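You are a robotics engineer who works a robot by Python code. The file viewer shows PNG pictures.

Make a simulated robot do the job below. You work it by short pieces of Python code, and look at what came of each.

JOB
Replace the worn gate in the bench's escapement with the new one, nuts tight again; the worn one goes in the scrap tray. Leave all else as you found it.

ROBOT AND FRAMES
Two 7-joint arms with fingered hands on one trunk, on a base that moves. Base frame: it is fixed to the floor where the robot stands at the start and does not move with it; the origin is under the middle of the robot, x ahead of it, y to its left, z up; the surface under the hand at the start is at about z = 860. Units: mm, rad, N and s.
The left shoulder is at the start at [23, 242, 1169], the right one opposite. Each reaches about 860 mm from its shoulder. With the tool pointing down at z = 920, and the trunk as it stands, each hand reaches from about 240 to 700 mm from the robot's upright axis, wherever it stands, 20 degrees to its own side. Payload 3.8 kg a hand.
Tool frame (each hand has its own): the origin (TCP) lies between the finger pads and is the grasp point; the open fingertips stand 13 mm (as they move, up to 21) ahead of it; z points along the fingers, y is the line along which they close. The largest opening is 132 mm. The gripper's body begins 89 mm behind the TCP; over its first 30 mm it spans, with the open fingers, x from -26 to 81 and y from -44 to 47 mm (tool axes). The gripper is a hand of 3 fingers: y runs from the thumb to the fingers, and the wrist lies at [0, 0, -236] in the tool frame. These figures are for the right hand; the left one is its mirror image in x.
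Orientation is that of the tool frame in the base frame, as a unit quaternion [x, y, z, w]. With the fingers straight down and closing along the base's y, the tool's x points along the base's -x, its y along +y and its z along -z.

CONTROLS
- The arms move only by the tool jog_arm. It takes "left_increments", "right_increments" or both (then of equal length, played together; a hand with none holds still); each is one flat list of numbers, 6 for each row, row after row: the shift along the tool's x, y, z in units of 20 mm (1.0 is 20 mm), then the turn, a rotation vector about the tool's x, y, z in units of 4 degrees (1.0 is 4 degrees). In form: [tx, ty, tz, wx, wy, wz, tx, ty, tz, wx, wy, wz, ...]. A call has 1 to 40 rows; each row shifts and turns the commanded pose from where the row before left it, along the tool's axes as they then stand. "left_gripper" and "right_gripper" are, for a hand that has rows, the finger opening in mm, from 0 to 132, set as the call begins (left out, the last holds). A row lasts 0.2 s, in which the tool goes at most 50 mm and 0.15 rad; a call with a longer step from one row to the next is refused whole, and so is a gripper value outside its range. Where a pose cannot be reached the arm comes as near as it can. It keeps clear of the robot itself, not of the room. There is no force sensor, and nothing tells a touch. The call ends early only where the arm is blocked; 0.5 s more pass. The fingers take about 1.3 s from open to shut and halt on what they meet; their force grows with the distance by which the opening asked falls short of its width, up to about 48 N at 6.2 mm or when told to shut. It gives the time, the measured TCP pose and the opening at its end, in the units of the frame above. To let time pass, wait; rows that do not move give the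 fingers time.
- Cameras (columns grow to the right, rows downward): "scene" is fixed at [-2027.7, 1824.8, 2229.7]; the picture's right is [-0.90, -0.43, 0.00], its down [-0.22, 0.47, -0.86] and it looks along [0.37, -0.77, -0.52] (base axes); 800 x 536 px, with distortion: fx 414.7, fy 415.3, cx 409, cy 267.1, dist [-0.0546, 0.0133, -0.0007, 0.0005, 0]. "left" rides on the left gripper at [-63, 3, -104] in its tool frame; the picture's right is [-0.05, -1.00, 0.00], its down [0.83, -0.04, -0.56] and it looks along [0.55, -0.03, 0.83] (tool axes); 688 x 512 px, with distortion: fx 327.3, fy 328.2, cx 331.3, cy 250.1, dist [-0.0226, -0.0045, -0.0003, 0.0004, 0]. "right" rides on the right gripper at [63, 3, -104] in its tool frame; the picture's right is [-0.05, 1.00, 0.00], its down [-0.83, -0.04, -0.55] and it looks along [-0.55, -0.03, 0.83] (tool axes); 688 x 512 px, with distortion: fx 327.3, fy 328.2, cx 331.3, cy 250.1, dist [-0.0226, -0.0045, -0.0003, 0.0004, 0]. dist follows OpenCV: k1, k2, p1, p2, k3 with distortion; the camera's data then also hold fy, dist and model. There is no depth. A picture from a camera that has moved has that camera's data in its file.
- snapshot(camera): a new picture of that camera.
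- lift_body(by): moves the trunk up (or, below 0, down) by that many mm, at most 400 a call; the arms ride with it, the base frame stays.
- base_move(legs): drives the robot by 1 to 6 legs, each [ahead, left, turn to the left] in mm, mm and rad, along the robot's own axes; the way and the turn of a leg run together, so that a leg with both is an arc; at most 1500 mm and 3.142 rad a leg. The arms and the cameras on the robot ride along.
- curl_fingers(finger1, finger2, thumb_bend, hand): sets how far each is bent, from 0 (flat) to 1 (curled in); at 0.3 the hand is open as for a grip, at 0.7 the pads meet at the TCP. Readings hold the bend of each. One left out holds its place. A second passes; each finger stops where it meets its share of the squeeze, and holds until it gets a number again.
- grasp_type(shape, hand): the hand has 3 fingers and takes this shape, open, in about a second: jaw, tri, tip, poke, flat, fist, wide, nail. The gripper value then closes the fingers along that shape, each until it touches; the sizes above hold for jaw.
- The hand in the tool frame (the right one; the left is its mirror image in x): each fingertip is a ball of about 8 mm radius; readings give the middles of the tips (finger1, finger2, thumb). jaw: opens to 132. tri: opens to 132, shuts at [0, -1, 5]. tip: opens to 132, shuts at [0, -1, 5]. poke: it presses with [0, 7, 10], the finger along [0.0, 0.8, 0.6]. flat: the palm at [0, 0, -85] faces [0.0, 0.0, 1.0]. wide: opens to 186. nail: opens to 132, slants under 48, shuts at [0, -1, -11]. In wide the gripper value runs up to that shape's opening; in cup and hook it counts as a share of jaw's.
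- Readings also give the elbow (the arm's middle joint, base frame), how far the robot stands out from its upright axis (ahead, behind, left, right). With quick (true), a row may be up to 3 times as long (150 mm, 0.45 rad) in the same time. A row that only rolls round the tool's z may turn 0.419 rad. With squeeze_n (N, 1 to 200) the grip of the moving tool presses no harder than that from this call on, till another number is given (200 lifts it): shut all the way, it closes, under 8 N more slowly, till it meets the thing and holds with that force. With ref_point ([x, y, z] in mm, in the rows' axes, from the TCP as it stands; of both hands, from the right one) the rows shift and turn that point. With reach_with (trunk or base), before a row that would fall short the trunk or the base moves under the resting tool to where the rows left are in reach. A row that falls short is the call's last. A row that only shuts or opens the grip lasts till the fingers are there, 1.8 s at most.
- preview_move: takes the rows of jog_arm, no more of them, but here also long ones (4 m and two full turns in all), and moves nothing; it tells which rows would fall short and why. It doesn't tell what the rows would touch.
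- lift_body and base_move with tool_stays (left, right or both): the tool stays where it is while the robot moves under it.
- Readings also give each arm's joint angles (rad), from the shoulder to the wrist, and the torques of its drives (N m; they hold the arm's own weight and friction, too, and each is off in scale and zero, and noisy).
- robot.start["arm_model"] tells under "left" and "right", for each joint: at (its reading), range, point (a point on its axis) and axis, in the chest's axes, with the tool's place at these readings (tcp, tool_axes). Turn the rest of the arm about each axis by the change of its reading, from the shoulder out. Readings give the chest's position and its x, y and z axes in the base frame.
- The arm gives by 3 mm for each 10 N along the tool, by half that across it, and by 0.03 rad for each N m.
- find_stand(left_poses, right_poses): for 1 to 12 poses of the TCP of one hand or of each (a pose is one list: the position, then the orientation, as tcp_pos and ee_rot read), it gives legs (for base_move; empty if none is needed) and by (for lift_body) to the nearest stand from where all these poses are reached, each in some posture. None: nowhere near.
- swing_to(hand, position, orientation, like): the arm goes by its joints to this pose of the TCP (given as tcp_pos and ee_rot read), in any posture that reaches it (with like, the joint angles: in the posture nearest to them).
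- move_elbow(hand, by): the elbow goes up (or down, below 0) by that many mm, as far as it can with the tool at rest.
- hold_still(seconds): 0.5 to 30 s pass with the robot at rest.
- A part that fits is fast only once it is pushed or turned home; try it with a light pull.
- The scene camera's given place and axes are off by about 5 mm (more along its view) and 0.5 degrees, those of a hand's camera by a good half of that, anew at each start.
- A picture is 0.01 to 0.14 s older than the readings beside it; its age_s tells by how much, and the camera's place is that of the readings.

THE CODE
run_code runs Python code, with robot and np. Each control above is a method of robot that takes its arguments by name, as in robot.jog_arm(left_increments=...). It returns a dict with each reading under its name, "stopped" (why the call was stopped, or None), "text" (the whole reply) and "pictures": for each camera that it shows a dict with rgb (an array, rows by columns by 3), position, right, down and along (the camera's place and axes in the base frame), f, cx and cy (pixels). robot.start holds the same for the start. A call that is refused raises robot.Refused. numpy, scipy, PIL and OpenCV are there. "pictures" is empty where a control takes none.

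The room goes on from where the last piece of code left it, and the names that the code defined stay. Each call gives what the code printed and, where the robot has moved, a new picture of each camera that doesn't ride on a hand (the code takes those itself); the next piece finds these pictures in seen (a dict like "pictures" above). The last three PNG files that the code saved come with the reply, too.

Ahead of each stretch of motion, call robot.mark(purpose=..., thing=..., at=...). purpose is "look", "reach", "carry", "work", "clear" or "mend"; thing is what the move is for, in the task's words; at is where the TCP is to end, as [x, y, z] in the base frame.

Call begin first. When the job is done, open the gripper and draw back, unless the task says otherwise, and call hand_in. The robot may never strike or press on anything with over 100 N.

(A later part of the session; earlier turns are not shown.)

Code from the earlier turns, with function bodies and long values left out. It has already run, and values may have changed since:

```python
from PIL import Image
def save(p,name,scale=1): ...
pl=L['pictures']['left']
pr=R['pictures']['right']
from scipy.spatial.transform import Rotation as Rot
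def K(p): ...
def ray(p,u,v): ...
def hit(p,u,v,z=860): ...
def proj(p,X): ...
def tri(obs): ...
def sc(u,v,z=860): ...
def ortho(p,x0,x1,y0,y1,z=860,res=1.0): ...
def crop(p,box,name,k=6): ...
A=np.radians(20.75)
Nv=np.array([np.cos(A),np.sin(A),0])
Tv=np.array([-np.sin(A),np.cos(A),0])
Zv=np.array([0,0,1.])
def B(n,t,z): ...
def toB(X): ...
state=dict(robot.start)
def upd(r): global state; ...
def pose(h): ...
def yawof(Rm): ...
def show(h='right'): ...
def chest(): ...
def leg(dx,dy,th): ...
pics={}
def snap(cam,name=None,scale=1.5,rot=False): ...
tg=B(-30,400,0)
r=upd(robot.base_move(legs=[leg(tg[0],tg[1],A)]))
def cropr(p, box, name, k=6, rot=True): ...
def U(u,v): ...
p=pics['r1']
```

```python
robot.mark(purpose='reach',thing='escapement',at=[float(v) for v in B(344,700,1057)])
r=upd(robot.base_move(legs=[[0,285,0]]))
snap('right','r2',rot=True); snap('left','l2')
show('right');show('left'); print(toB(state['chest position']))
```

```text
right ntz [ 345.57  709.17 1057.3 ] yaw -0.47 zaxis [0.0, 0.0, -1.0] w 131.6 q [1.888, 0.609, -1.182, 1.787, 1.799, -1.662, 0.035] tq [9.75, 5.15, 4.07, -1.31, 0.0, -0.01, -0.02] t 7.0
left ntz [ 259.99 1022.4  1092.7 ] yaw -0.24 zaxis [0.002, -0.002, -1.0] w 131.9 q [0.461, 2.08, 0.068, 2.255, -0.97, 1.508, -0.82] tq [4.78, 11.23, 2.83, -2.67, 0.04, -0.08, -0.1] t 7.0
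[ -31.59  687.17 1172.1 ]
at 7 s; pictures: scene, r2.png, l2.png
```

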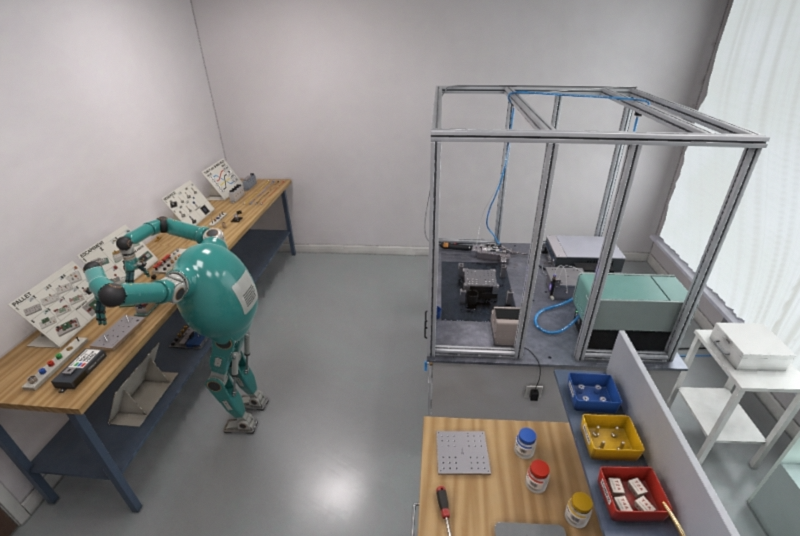

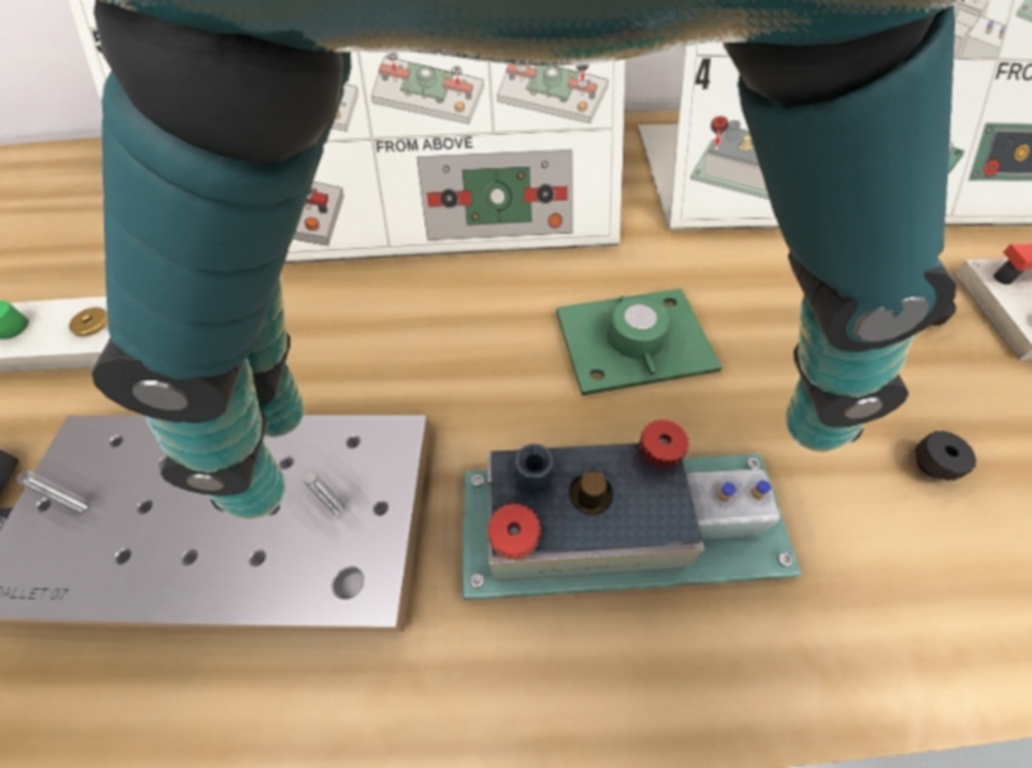

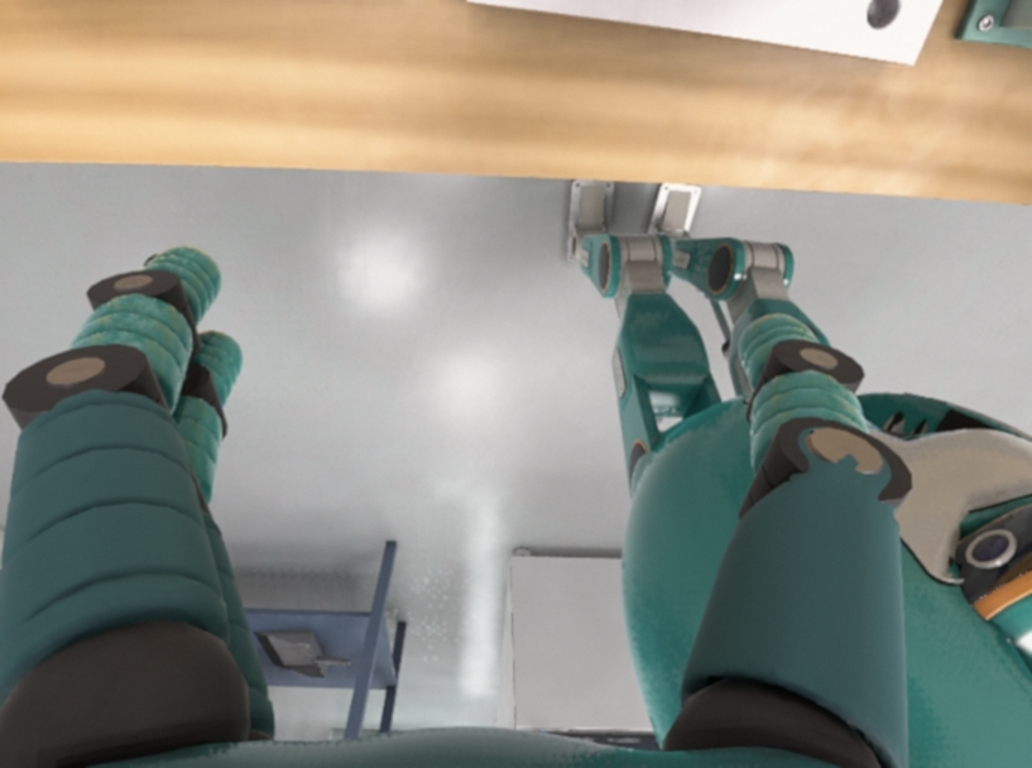

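```python
from PIL import ImageDraw
def zoom(p,box,name,k=8,rot=True,pts=None,gam=1.0,grid=True):
    """box in native pixels of the (rotated if rot) picture; ticks give those coordinates"""
    rgb=p['rgb']
    if gam!=1: rgb=(255*(rgb/255.)**gam).astype(np.uint8)
    im=Image.fromarray(rgb)
    if rot: im=im.rotate(180)
    im=im.crop(box); im=im.resize((im.width*k,im.height*k),Image.BICUBIC)
    d=ImageDraw.Draw(im)
    if grid:
        for x in range((box[0]//10+1)*10,box[2],10):
            X=(x-box[0]+.5)*k; d.line([(X,0),(X,8)],fill='yellow'); d.text((X+2,8),str(x),fill='yellow')
        for y in range((box[1]//10+1)*10,box[3],10):
            Y=(y-box[1]+.5)*k; d.line([(0,Y),(8,Y)],fill='yellow'); d.text((10,Y-5),str(y),fill='yellow')
    if pts is not None:
        for X in pts:
            uv=proj(p,X)
            if rot: uv=np.array([687,511])-uv
            q=[((u-box[0]+.5)*k,(v-box[1]+.5)*k) for u,v in uv]
            if len(q)==1:
                x,y=q[0]; d.line([(x-6,y),(x+6,y)],fill='lime'); d.line([(x,y-6),(x,y+6)],fill='lime')
            else: d.line(q,fill='lime')
    im.save(name)
    return lambda x,y: ((687-(x/k+box[0]-.5),511-(y/k+box[1]-.5)) if rot else (x/k+box[0]-.5,y/k+box[1]-.5))
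z2=zoom(pics['r2'],(300,270,540,410),'a.png',6,gam=0.7)
z1=zoom(pics['r1'],(0,280,240,420),'b.png',6,gam=0.7)
```

```text
at 7 s; pictures: a.png, b.png
```

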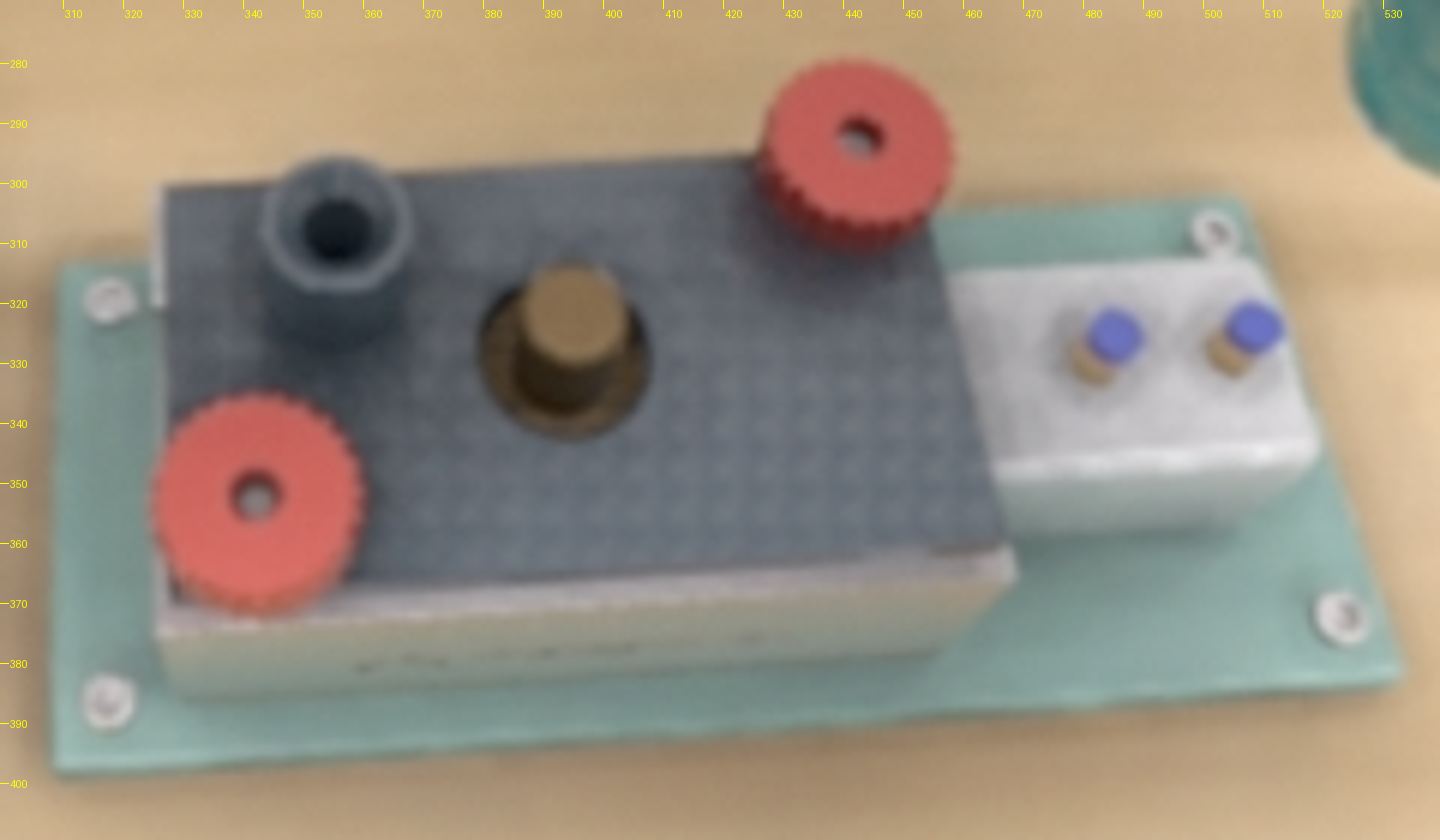

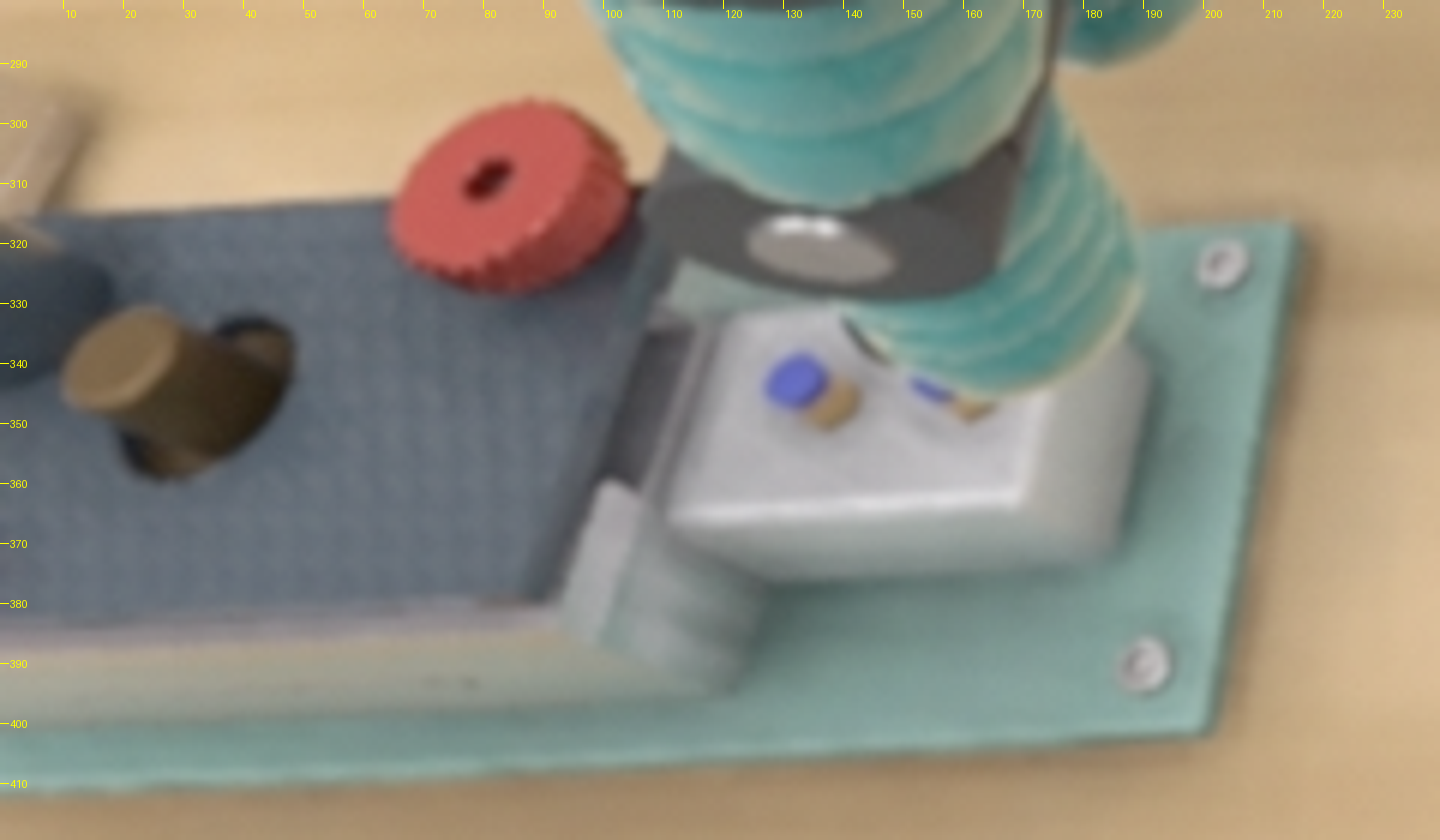

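```python
p1,p2=pics['r1'],pics['r2']
feat={'nutR':((488,179),(860,137)),'post':((120,361),(575,313)),'scrFR':((1143,664),(1342,618)),'scrBR':((1222,264),(1216,234)),
'blue':((795,380),(1114,335)),'covFR':((522,598),(1008,545)),'houFR':((560,622),(1016,577)),'baseFR':((1210,733),(1402,678))}
for n,(a,b) in feat.items():
    X,e=tri([(p1,*z1(*a)),(p2,*z2(*b))]); print(n,toB(X),e)
X,e=tri([(p1,*U(502,473)),(p2,*U(952,450))]);print('blacknut',toB(X),e)
```

```text
nutR [406.38 635.83 922.97] [array([ 0. , -0.2]), array([0. , 0.2])]
post [383.71 677.61 921.07] [array([-0.,  0.]), array([ 0., -0.])]
scrFR [352.86 560.65 864.27] [array([-0. , -0.2]), array([0. , 0.1])]
scrBR [415.12 560.85 864.35] [array([-0. ,  0.2]), array([-0. , -0.2])]
blue [384.27 599.35 901.63] [array([-0., -0.]), array([0., 0.])]
covFR [354.84 623.12 906.3 ] [array([ 0. , -0.2]), array([0. , 0.2])]
houFR [352.61 621.08 900.89] [array([ 0.1, -0.8]), array([0.1, 0.7])]
baseFR [344.49 551.59 858.55] [array([-0.1,  0.4]), array([-0.1, -0.4])]
blacknut [410.48 432.65 876.89] [array([0. , 0.3]), array([-0. , -0.3])]
at 7 s; pictures: none, as the robot has not moved
```

```python
def H2(x,y,z): return toB(hit(p2,*z2(x,y),z))
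for n,a in dict(nutL=(257,495,923),nutL_l=(151,495,923),nutL_r=(366,495,923),nutR_l=(765,140,923),nutR_r=(955,145,923),
  post_l=(524,313,921),post_r=(627,313,921),hole_l=(478,360,906),hole_r=(652,355,906),
  covBL=(163,186,906),covFL=(170,600,906),covFR=(1008,545,906),houFL=(157,632,901),
  scrFL=(108,702,864.3),scrBL=(110,300,864.3),boss_base=(337,348,906),boss_base_l=(265,280,906),boss_base_r=(407,280,906)).items(): print(n,H2(*a))
for z in (915,920,925,930,935): print(z,H2(337,223,z),H2(262,223,z),H2(412,223,z),H2(337,291,z))
zoom(pics['r2'],(310,280,420,380),'a.png',12,gam=0.55)
Image.fromarray(ortho({**p2,'position':toB(p2['position']),'right':toB(p2['right']),'down':toB(p2['down']),'along':toB(p2['along'])},240,680,380,900,z=862,res=0.5)).save('b.png')
```

```text
nutL [361.47 719.7  923.  ]
nutL_l [362.19 732.66 923.  ]
nutL_r [360.72 706.38 923.  ]
nutR_l [406.53 648.92 923.  ]
nutR_r [404.29 623.13 923.  ]
post_l [384.19 684.23 921.  ]
post_r [383.42 670.83 921.  ]
hole_l [384.07 689.34 906.  ]
hole_r [383.43 665.5  906.  ]
covBL [412.88 732.04 906.  ]
covFL [354.13 731.6  906.  ]
covFR [354.84 623.02 906.  ]
houFL [351.55 733.65 901.  ]
scrFL [351.74 743.5  864.3 ]
scrBL [414.19 743.63 864.3 ]
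boss_base [386.89 708.45 906.  ]
boss_base_l [397.48 717.92 906.  ]
boss_base_r [396.37 698.12 906.  ]
915 [401.3  707.64 915.  ] [401.88 717.91 915.  ] [400.73 697.38 915.  ] [391.29 708.21 915.  ]
920 [398.89 707.78 920.  ] [399.45 717.84 920.  ] [398.32 697.73 920.  ] [389.08 708.34 920.  ]
925 [396.47 707.93 925.  ] [397.02 717.77 925.  ] [395.92 698.08 925.  ] [386.87 708.47 925.  ]
930 [394.06 708.07 930.  ] [394.6 717.7 930. ] [393.51 698.43 930.  ] [384.66 708.6  930.  ]
935 [391.64 708.21 935.  ] [392.17 717.63 935.  ] [391.11 698.78 935.  ] [382.45 708.72 935.  ]
at 7 s; pictures: a.png, b.png
```

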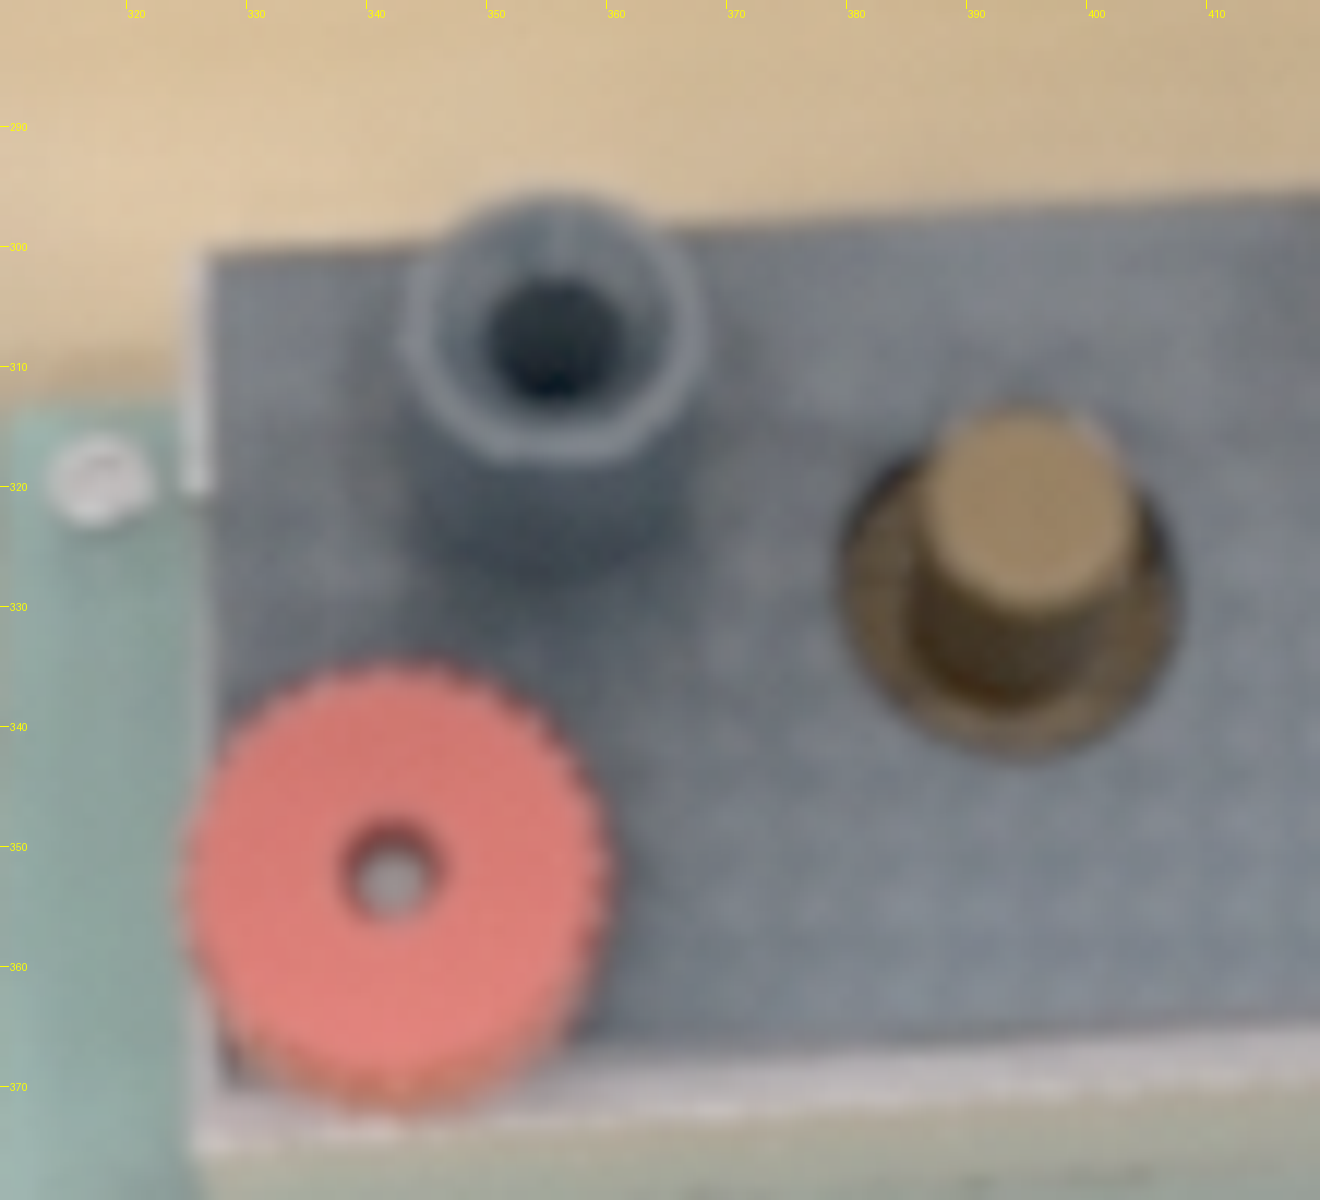

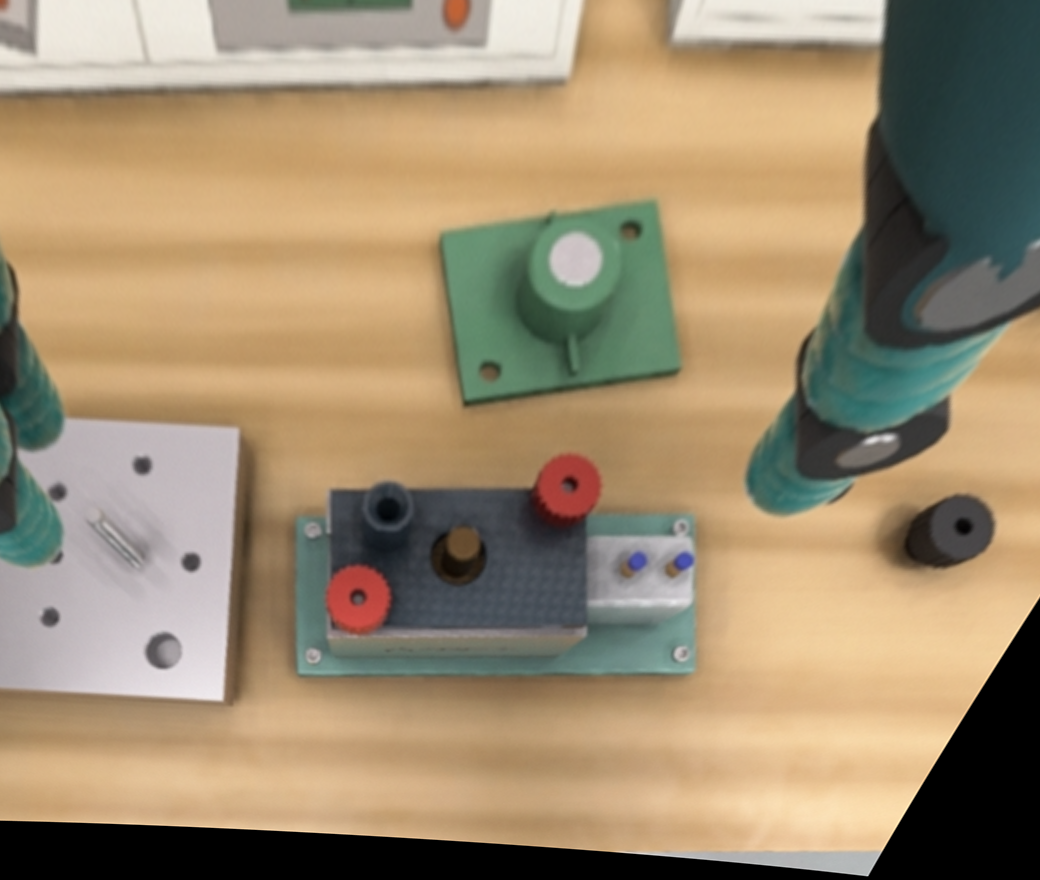

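```python
from scipy.spatial.transform import Slerp
R0=Rot.from_quat([0,1,0,0])
def RY(yaw,tilt=0):  # yaw about the vertical (deg, ccw from above, 0 = bench normal); tilt about tool y
    return Rot.from_euler('z',A+np.radians(yaw))*R0*Rot.from_euler('y',tilt,degrees=True)
cmd={}; cyaw={}
def sync(h):
    p,Rm=pose(h); cmd[h]=(p,Rm); cyaw[h]=yawof(Rm)
sync('right');sync('left')
def mkrows(start,poses):
    p,Rm=start; rows=[]
    for q,Q in poses:
        rows.append(np.r_[Rm.inv().apply(q-p)/20,np.degrees((Rm.inv()*Q).as_rotvec())/4]); p,Rm=q,Q
    return np.array(rows)
log=[]
def run(moves,grip=None,preview=False,**kw):
    """moves: {hand: [(pos,Rot),...]}"""
    n=max(len(v) for v in moves.values()); args={}
    for h,ps in moves.items():
        ps=list(ps)+[ps[-1]]*(n-len(ps))
        args[h+'_increments']=[float(x) for x in mkrows(cmd[h],ps).ravel()]
    if preview: 
        print(robot.preview_move(**args)['text']); return
    for h,g in (grip or {}).items(): args[h+'_gripper']=float(g)
    r=upd(robot.jog_arm(**args,**kw))
    for h,ps in moves.items():
        cmd[h]=ps[-1]; p,Rm=pose(h)
        e=toB(p-cmd[h][0]); er=np.degrees(toB((Rm*cmd[h][1].inv()).as_rotvec()))
        log.append(dict(h=h,cmd=cmd[h],meas=(p,Rm),q=state[h+'_joint angles'],tq=state[h+'_joint torques'],tips=state[h+'_fingertips'],w=state[h+'_width'],t=state['time_s']))
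        print(h[0],'ntz',toB(p),'yaw %.1f'%yawof(Rm),'err',e,er,'w',state[h+'_width'],'j7',state[h+'_joint angles'][6],'tq',state[h+'_joint torques'],'t',state['time_s'])
    extra=r['text'].split('time_s')[0].strip()
    if extra: print('TEXT:',extra)
    return r
def ease(n):
    u=np.arange(1,n+1)/n
    if n<4: return u
    v=np.minimum(np.minimum(np.arange(n)+.7,n-np.arange(n)-.3)/2.,1); return np.cumsum(v)/v.sum()
def path(h,way,yaw=None,step=35,rot=8,Rend=None,n=None):
    """polyline through way (ntz), corners rounded by sampling; yaw turns evenly (unwrapped) from cyaw[h]"""
    p0,Q0=cmd[h]; P=np.array([p0]+[B(*w) for w in way]); S=np.r_[0,np.cumsum(np.linalg.norm(np.diff(P,axis=0),axis=1))]
    y0=cyaw[h]; yaw=y0 if yaw is None else yaw
    T0=RY(y0).inv()*Q0; T1=Rot.identity() if Rend is None else RY(yaw).inv()*Rend
    ang=abs(yaw-y0)+np.degrees((T0.inv()*T1).magnitude())
    if n is None:
        n=1
        while True:
            du=np.diff(np.r_[0,ease(n)]).max()
            if du*S[-1]<=step and du*ang<=rot: break
            n+=1
    sl=Slerp([0,1],Rot.concatenate([T0,T1])); out=[]
    for u in np.clip(ease(n),0,1):
        p=np.array([np.interp(u*S[-1],S,P[:,i]) for i in range(3)]) if S[-1]>1e-6 else P[-1]
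        out.append((p,RY(y0+u*(yaw-y0))*sl(u)))
    return out,yaw
def go(h,way,yaw=None,grip=None,preview=False,step=35,rot=8,Rend=None,n=None,**kw):
    ps,y=path(h,way,yaw,step,rot,Rend,n)
    r=run({h:ps},None if grip is None else {h:grip},preview,**kw)
    if not preview: cyaw[h]=y
    return r
def mark(purpose,thing,ntz): robot.mark(purpose=purpose,thing=thing,at=[round(float(v),1) for v in B(*ntz)])
# arm model
AM=robot.start['arm_model']
def fk(h,q):
    m=AM[h]; Rm=Rot.identity(); t=np.zeros(3)
    for a,p,ax,qi in zip(m['at'],m['point'],m['axis'],q):
        r=Rot.from_rotvec(np.array(ax)/np.linalg.norm(ax)*(qi-a)); p=np.array(p)
        t=t+Rm.apply(p-r.apply(p)); Rm=Rm*r
    return t+Rm.apply(m['tcp']),Rm
go('right',[(406.4,635.8,975)],yaw=-150,preview=True)
go('right',[(406.4,635.8,930)],yaw=-165,preview=True)
```

```text
every row is in reach
right fingertips at the last pose, as now bent (base frame): [[220.0, 702.0, 970.0], [204.0, 683.0, 970.0], [96.0, 786.0, 971.0]]
every row is in reach
right fingertips at the last pose, as now bent (base frame): [[208.0, 686.0, 925.0], [188.0, 672.0, 925.0], [111.0, 800.0, 926.0]]
at 7 s; pictures: scene
```

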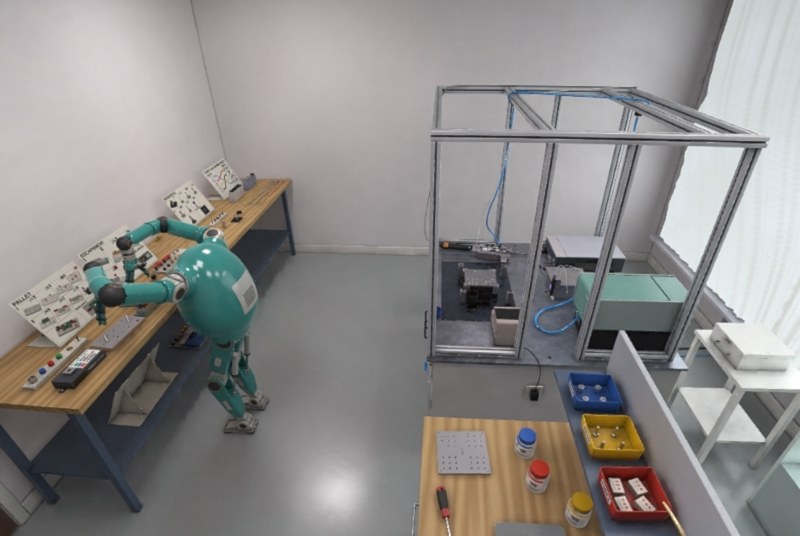

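```python
mark('reach','back nut',(406.4,635.8,928))
go('right',[(406.4,635.8,972)],yaw=-150,grip=36)
show(); print(state['right_fingertips'], state['right_elbow'],toB(state['chest position']))
p3=snap('right','r3',rot=True)
z3=zoom(p3,(200,180,520,440),'a.png',4,gam=0.8,pts=[B(406.4,635.8,923),B(361.5,719.7,923),B(383.7,677.6,921),B(396.8,707.9,924)])
```

```text
r ntz [406.95 635.22 971.3 ] yaw -150.2 err [ 0.55 -0.58 -0.7 ] [ 0.11  0.01 -0.18] w 35.0 j7 2.403 tq [10.37, 4.37, 4.02, -1.3, 0.07, -0.08, 0.04] t 11.6
right ntz [406.95 635.22 971.3 ] yaw -150.18 zaxis [-0.0, 0.002, -1.0] w 35.0 q [1.817, 0.785, -1.435, 1.777, 1.73, -1.431, 2.403] tq [10.37, 4.37, 4.02, -1.3, 0.07, -0.08, 0.04] t 11.6
[[12.0, 26.4, 4.7], [-12.1, 26.3, 5.6], [0.6, -26.9, 4.1]] [168.9, 438.8, 1239.5] [ -31.2   685.09 1172.5 ]
at 12 s; pictures: scene, r3.png, a.png
```

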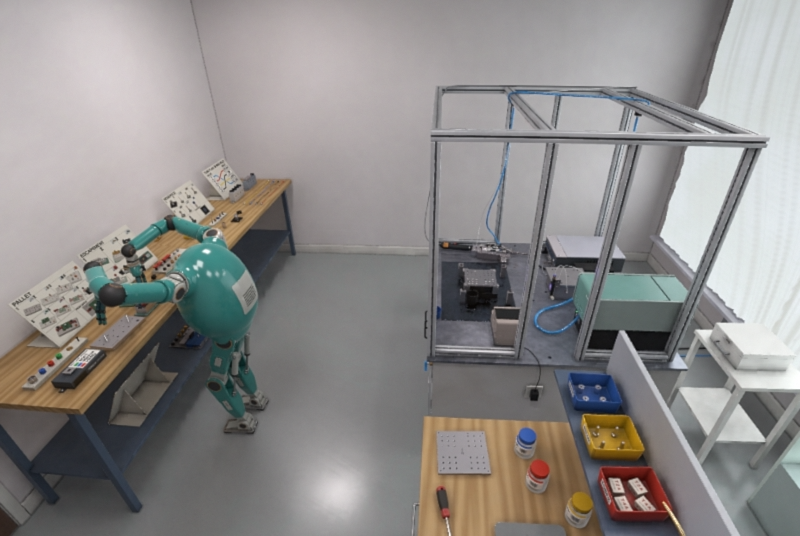

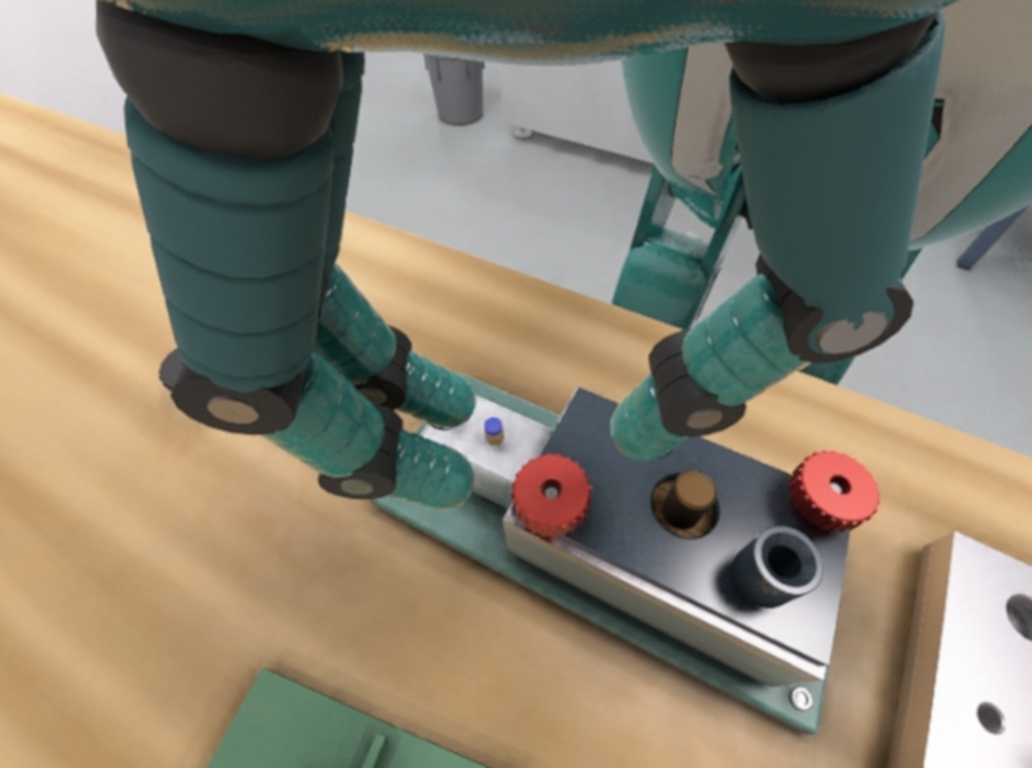

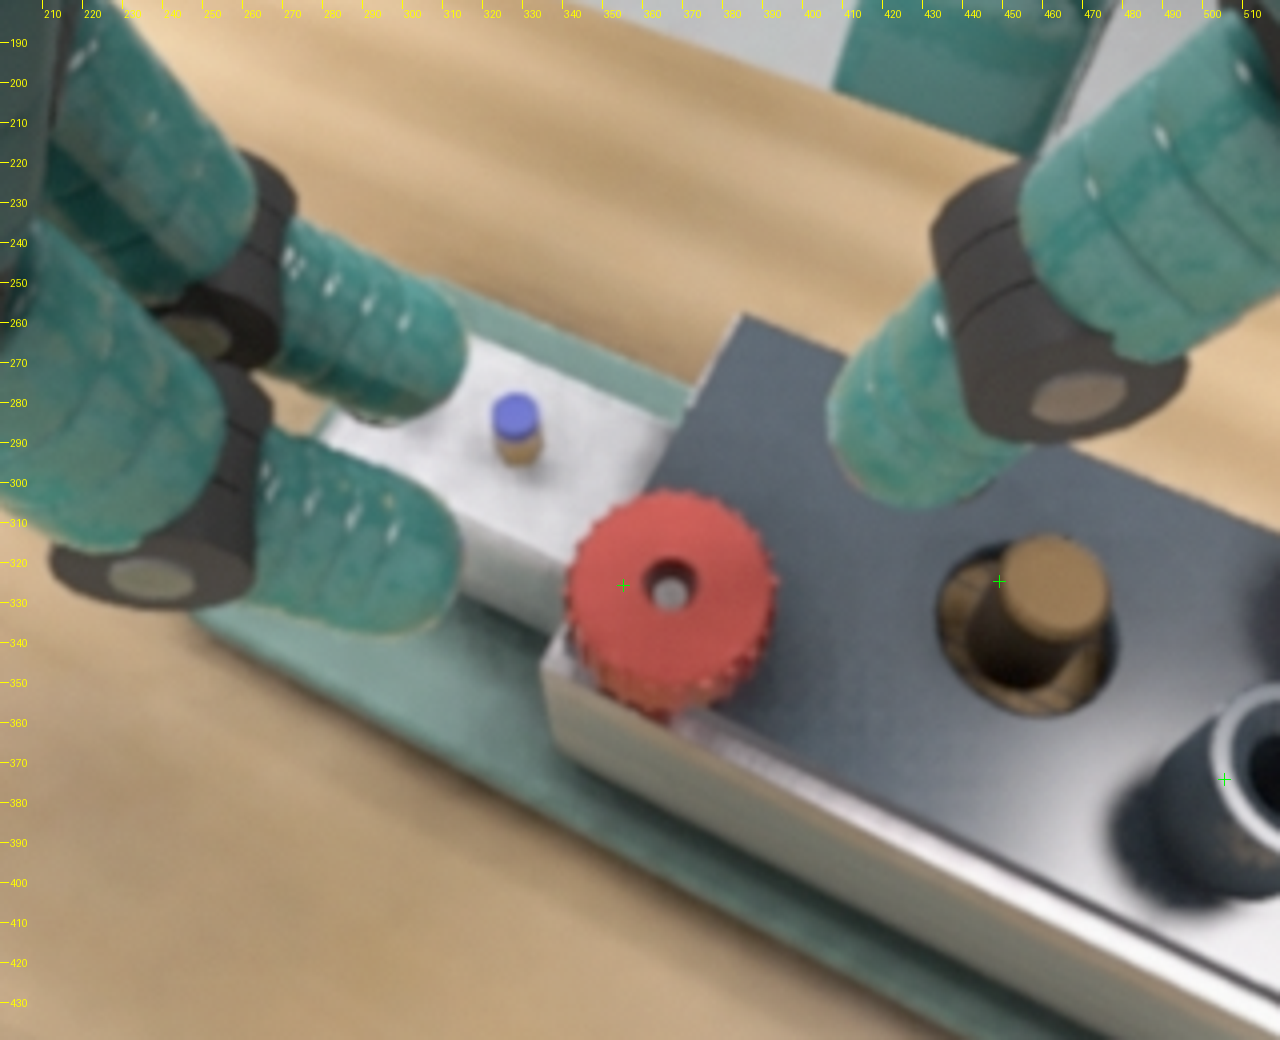

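```python
z3=zoom(p3,(260,240,600,490),'a.png',4,gam=0.8)
z3b=zoom(p3,(270,240,480,370),'b.png',7,gam=0.8)
z3c=zoom(p3,(470,290,600,490),'c.png',6,gam=0.8)
```

```text
at 12 s; pictures: a.png, b.png, c.png
```

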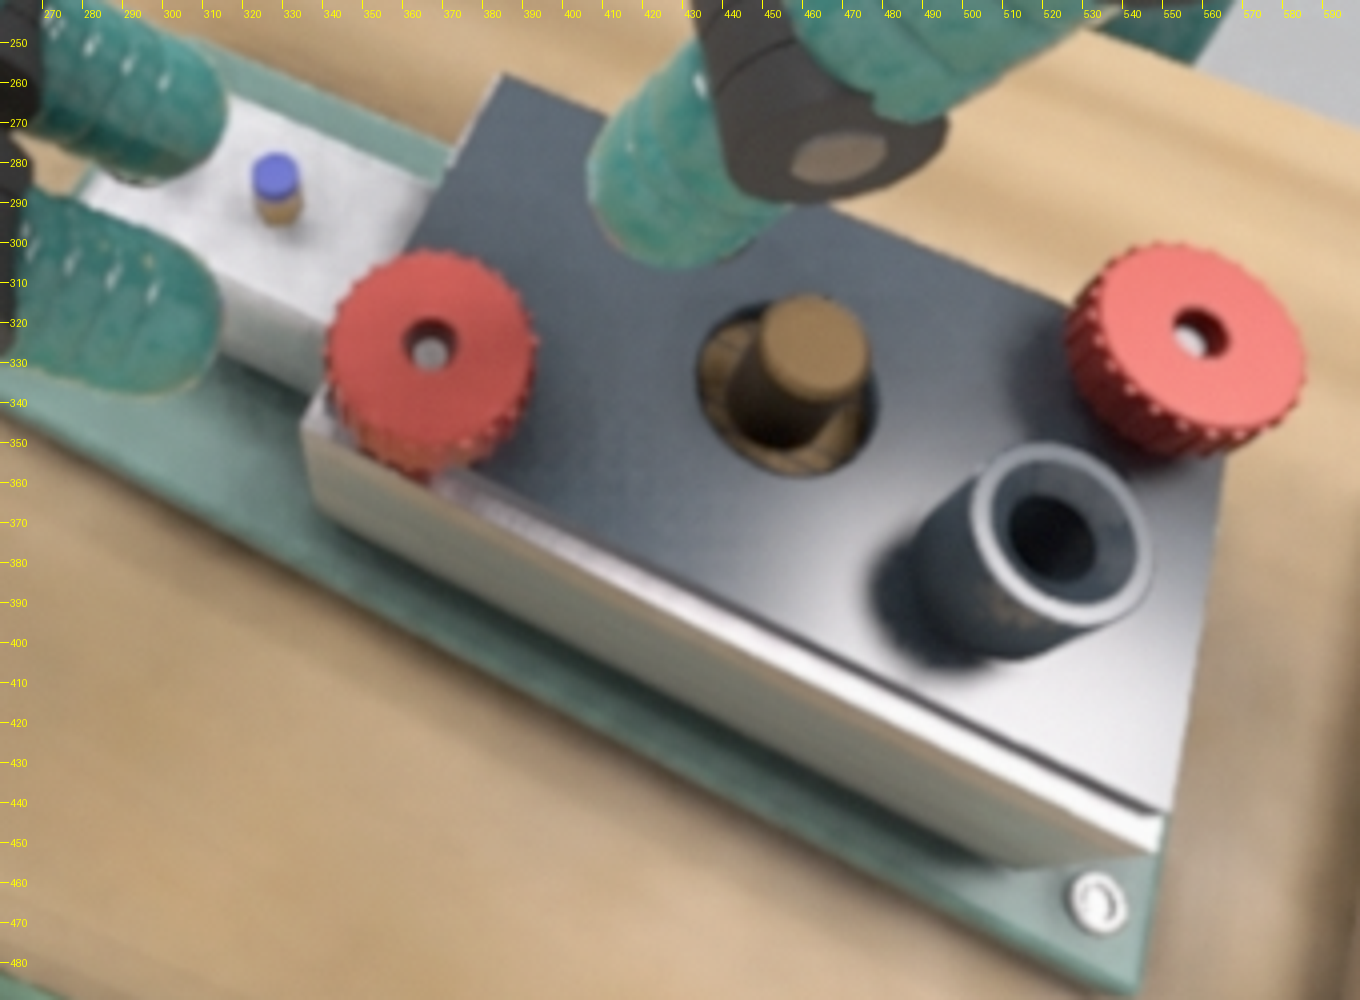

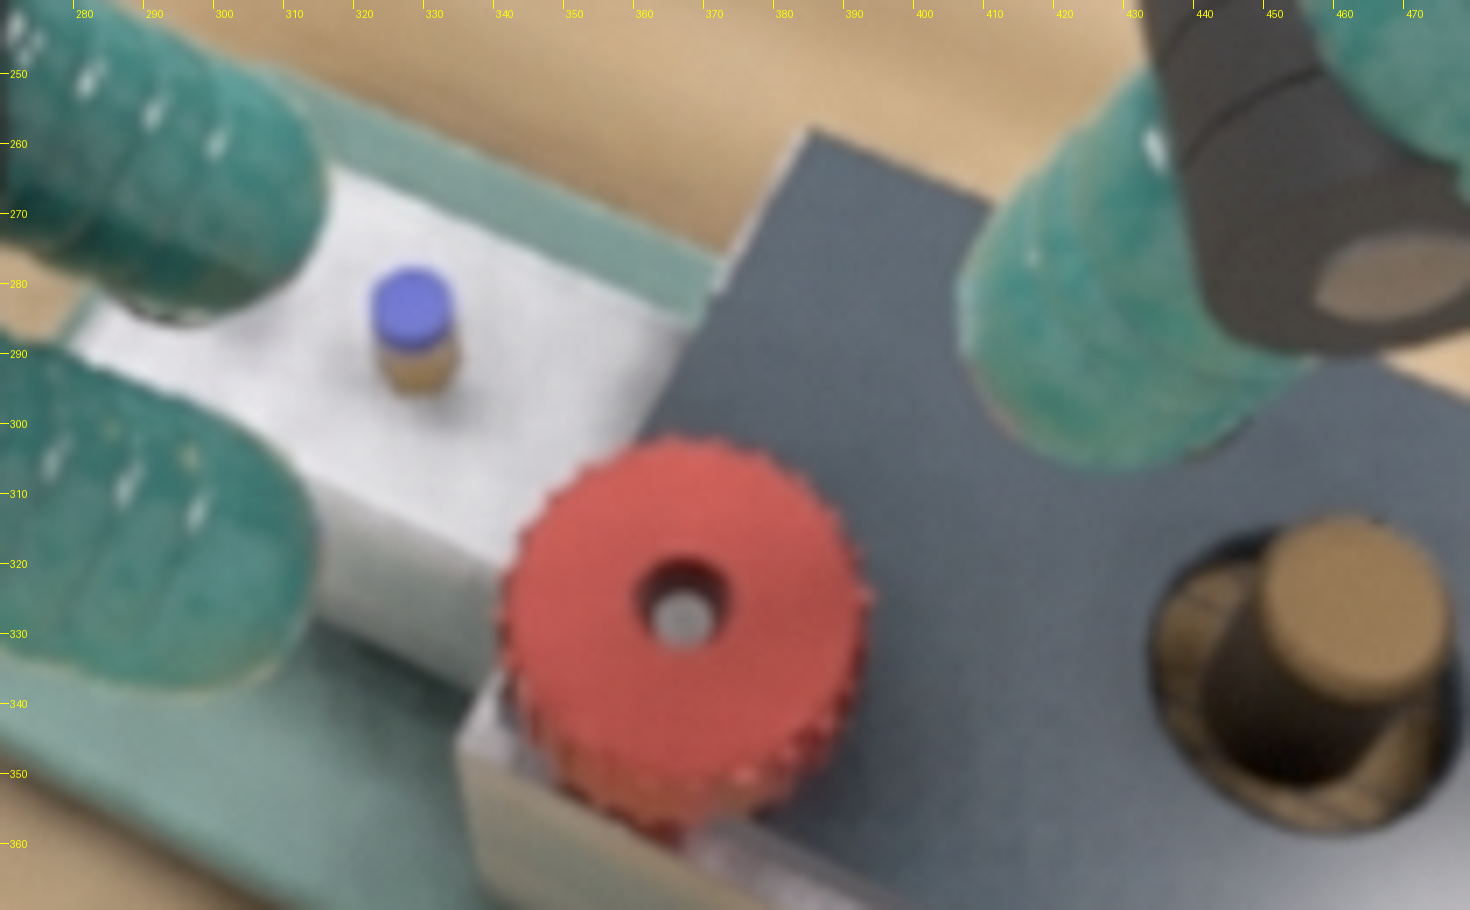

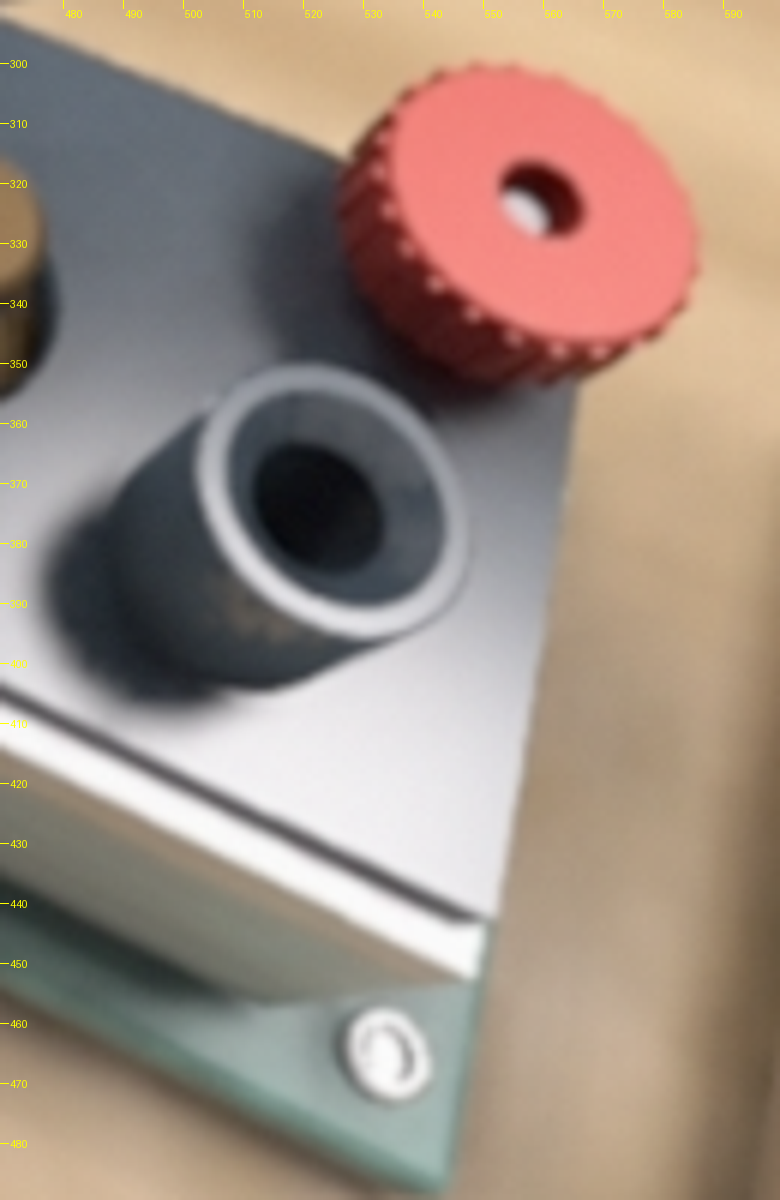

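```python
from scipy.optimize import least_squares
from scipy.sparse import lil_matrix
OBS=[]  # (pic name, point name, (u,v), sigma)
def ob(pic,name,uv,sig=0.5): OBS.append((pic,name,np.array(uv,float),sig))
for n,(a,b) in feat.items():
    sg=1.0 if n in('houFR','baseFR','covFR') else .5
    ob('r1',n,z1(*a),sg); ob('r2',n,z2(*b),sg)
ob('r1','blk',U(502,473),1); ob('r2','blk',U(952,450),1)
ob('r2','nutL',z2(257,495)); ob('r2','boss',z2(337,223)); ob('r2','scrBL',z2(110,300)); ob('r2','covBL',z2(163,186),1)
ob('r3','nutR',z3b(684,602)); ob('r3','post',z3b(1357,603)); ob('r3','blue',z3b(412,305)); ob('r3','covFR',z3b(811,126),1)
ob('r3','nutL',z3c(541,199)); ob('r3','boss',z3c(332,502)); ob('r3','scrBL',z3c(386,1053)); ob('r3','covBL',z3c(497,915),1.5)
ob('r2','grnFR',U(721,368),1.2); ob('r3','grnFR',U(265,670),1.2); ob('r1','grnFR',U(335,386),1.2)
ob('r2','palH1',U(381,508),.8); ob('r3','palH1',U(991,718),.8)
CAM={'r':np.zeros(6),'l':np.zeros(6)}; PD={}; PT={}
def corr(p,c,d=None):
    M=np.stack([p['right'],p['down'],p['along']],1); u,_,vt=np.linalg.svd(M); M=u@vt
    o=np.array(p['position'])+M@c[:3]; M=M@Rot.from_rotvec(np.radians(c[3:])).as_matrix()
    if d is not None:
        piv=o+120*M[:,2]; Rd=Rot.from_rotvec(np.radians(d[3:])).as_matrix()
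        o=piv+Rd@(o-piv)+d[:3]; M=Rd@M
    return {**p,'position':o,'right':M[:,0],'down':M[:,1],'along':M[:,2]}
def C(name): return corr(pics[name],CAM[name[0]],PD.get(name))
PRI=[]  # extra residual functions f(cams,pts,camdelta)
def fproj(p,X):
    Q=np.atleast_2d(X)-p['position']; c=Q@p['along']; x=Q@p['right']/c; y=Q@p['down']/c
    k1,k2,p1_,p2_,k3=p['dist'];r2=x*x+y*y; f=1+k1*r2+k2*r2*r2
    return np.stack([p['f']*(x*f+2*p1_*x*y+p2_*(r2+2*x*x))+p['cx'],p['fy']*(y*f+p1_*(r2+2*y*y)+2*p2_*x*y)+p['cy']],1)
def bundle(verbose=True):
    names=sorted({o[1] for o in OBS if sum(q[1]==o[1] for q in OBS)>1}); pn=sorted({o[0] for o in OBS})
    O=[o for o in OBS if o[1] in names]
    for n in names:
        if n not in PT: PT[n]=tri([(C(o[0]),*o[2]) for o in O if o[1]==n])[0]
    x0=np.r_[CAM['r'],CAM['l'],np.concatenate([PD.get(k,np.zeros(6)) for k in pn]),np.concatenate([PT[n] for n in names])]
    by={k:[o for o in O if o[0]==k] for k in pn}
    def un(x):
        cm={'r':x[:6],'l':x[6:12]}; pd={k:x[12+6*i:18+6*i] for i,k in enumerate(pn)}; b=12+6*len(pn)
        return cm,pd,{n:x[b+3*i:b+3*i+3] for i,n in enumerate(names)}
    def f(x):
        cm,pd,pt=un(x); res=[cm['r']/[2,2,2,.25,.25,.25],cm['l']/[2,2,2,.25,.25,.25]]; cs={}
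        for k in pn:
            res.append(pd[k]/[.55,.55,.55,.12,.12,.12]); c=cs[k]=corr(pics[k],cm[k[0]],pd[k])
            if by[k]: res.append(((fproj(c,np.array([pt[o[1]] for o in by[k]]))-np.array([o[2] for o in by[k]]))/np.array([o[3] for o in by[k]])[:,None]).ravel())
        for g in PRI: res.append(np.atleast_1d(g(cs,pt,cm)))
        return np.concatenate(res)
    sol=least_squares(f,x0,loss='soft_l1',f_scale=2.); cm,pd,pt=un(sol.x)
    CAM.update(cm);PD.update(pd);PT.update(pt)
    cov=np.sqrt(np.diag(np.linalg.inv(sol.jac.T@sol.jac))); sc_,_,sp=un(cov)
    if verbose:
        print('cam',cm['r'],'+-',sc_['r'],'left',cm['l'],'cost',sol.cost,len(sol.fun)-len(x0))
        for n in names: print(n,toB(pt[n]),'+-',sp[n],'maxres %.1f'%max(np.abs(fproj(C(o[0]),pt[n])[0]-o[2]).max() for o in O if o[1]==n))
bundle()
TOOL={'r3':pose('right')}; TIPS={'r3':np.array(state['right_fingertips'])}
def ball(p,c,r=8):
    d=c-p['position'];L=np.linalg.norm(d);d/=L;a=np.cross(d,[0,0,1.]);a/=np.linalg.norm(a);b=np.cross(d,a)
    th=np.linspace(0,2*np.pi,40); return c-d*r*r/L+r*np.sqrt(1-r*r/L/L)*(np.outer(np.cos(th),a)+np.outer(np.sin(th),b))
c3=corr(p3,CAM['r']); tp,tR=TOOL['r3']
zoom(c3,(260,235,480,370),'b.png',6,gam=0.8,pts=[ball(c3,tp+tR.apply(t)) for t in TIPS['r3']])
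```

```text
cam [ 1.84 -0.12 -0.08 -0.09  0.33  0.09] +- [0.82 1.31 1.73 0.19 0.17 0.15] left [-0.  0. -0.  0. -0.  0.] cost 8.892146992191979 25
baseFR [344.79 555.63 859.55] +- [0.83 0.83 2.66] maxres 0.5
blk [410.86 436.66 877.13] +- [1.24 1.   2.86] maxres 0.2
blue [384.   602.86 903.67] +- [0.49 0.51 2.26] maxres 0.5
boss [395.84 711.2  928.25] +- [0.6  0.59 2.27] maxres 0.2
covBL [412.35 735.16 909.12] +- [0.85 0.86 2.62] maxres 0.1
covFR [354.67 626.67 908.33] +- [0.62 0.63 2.33] maxres 0.4
grnFR [498.51 561.72 857.83] +- [0.98 0.89 2.82] maxres 0.4
houFR [352.71 624.65 902.43] +- [0.72 0.78 2.45] maxres 0.6
nutL [361.65 722.96 924.9 ] +- [0.61 0.62 2.27] maxres 0.3
nutR [405.98 638.96 925.21] +- [0.52 0.49 2.24] maxres 0.6
palH1 [394.96 804.32 876.71] +- [0.93 1.14 2.62] maxres 0.7
post [383.62 680.95 923.09] +- [0.54 0.51 2.26] maxres 0.2
scrBL [414.88 747.14 865.21] +- [0.72 0.78 2.54] maxres 0.1
scrBR [415.21 564.86 865.73] +- [0.68 0.67 2.43] maxres 0.2
scrFR [353.12 564.58 865.39] +- [0.61 0.62 2.37] maxres 0.1
at 12 s; pictures: b.png
```

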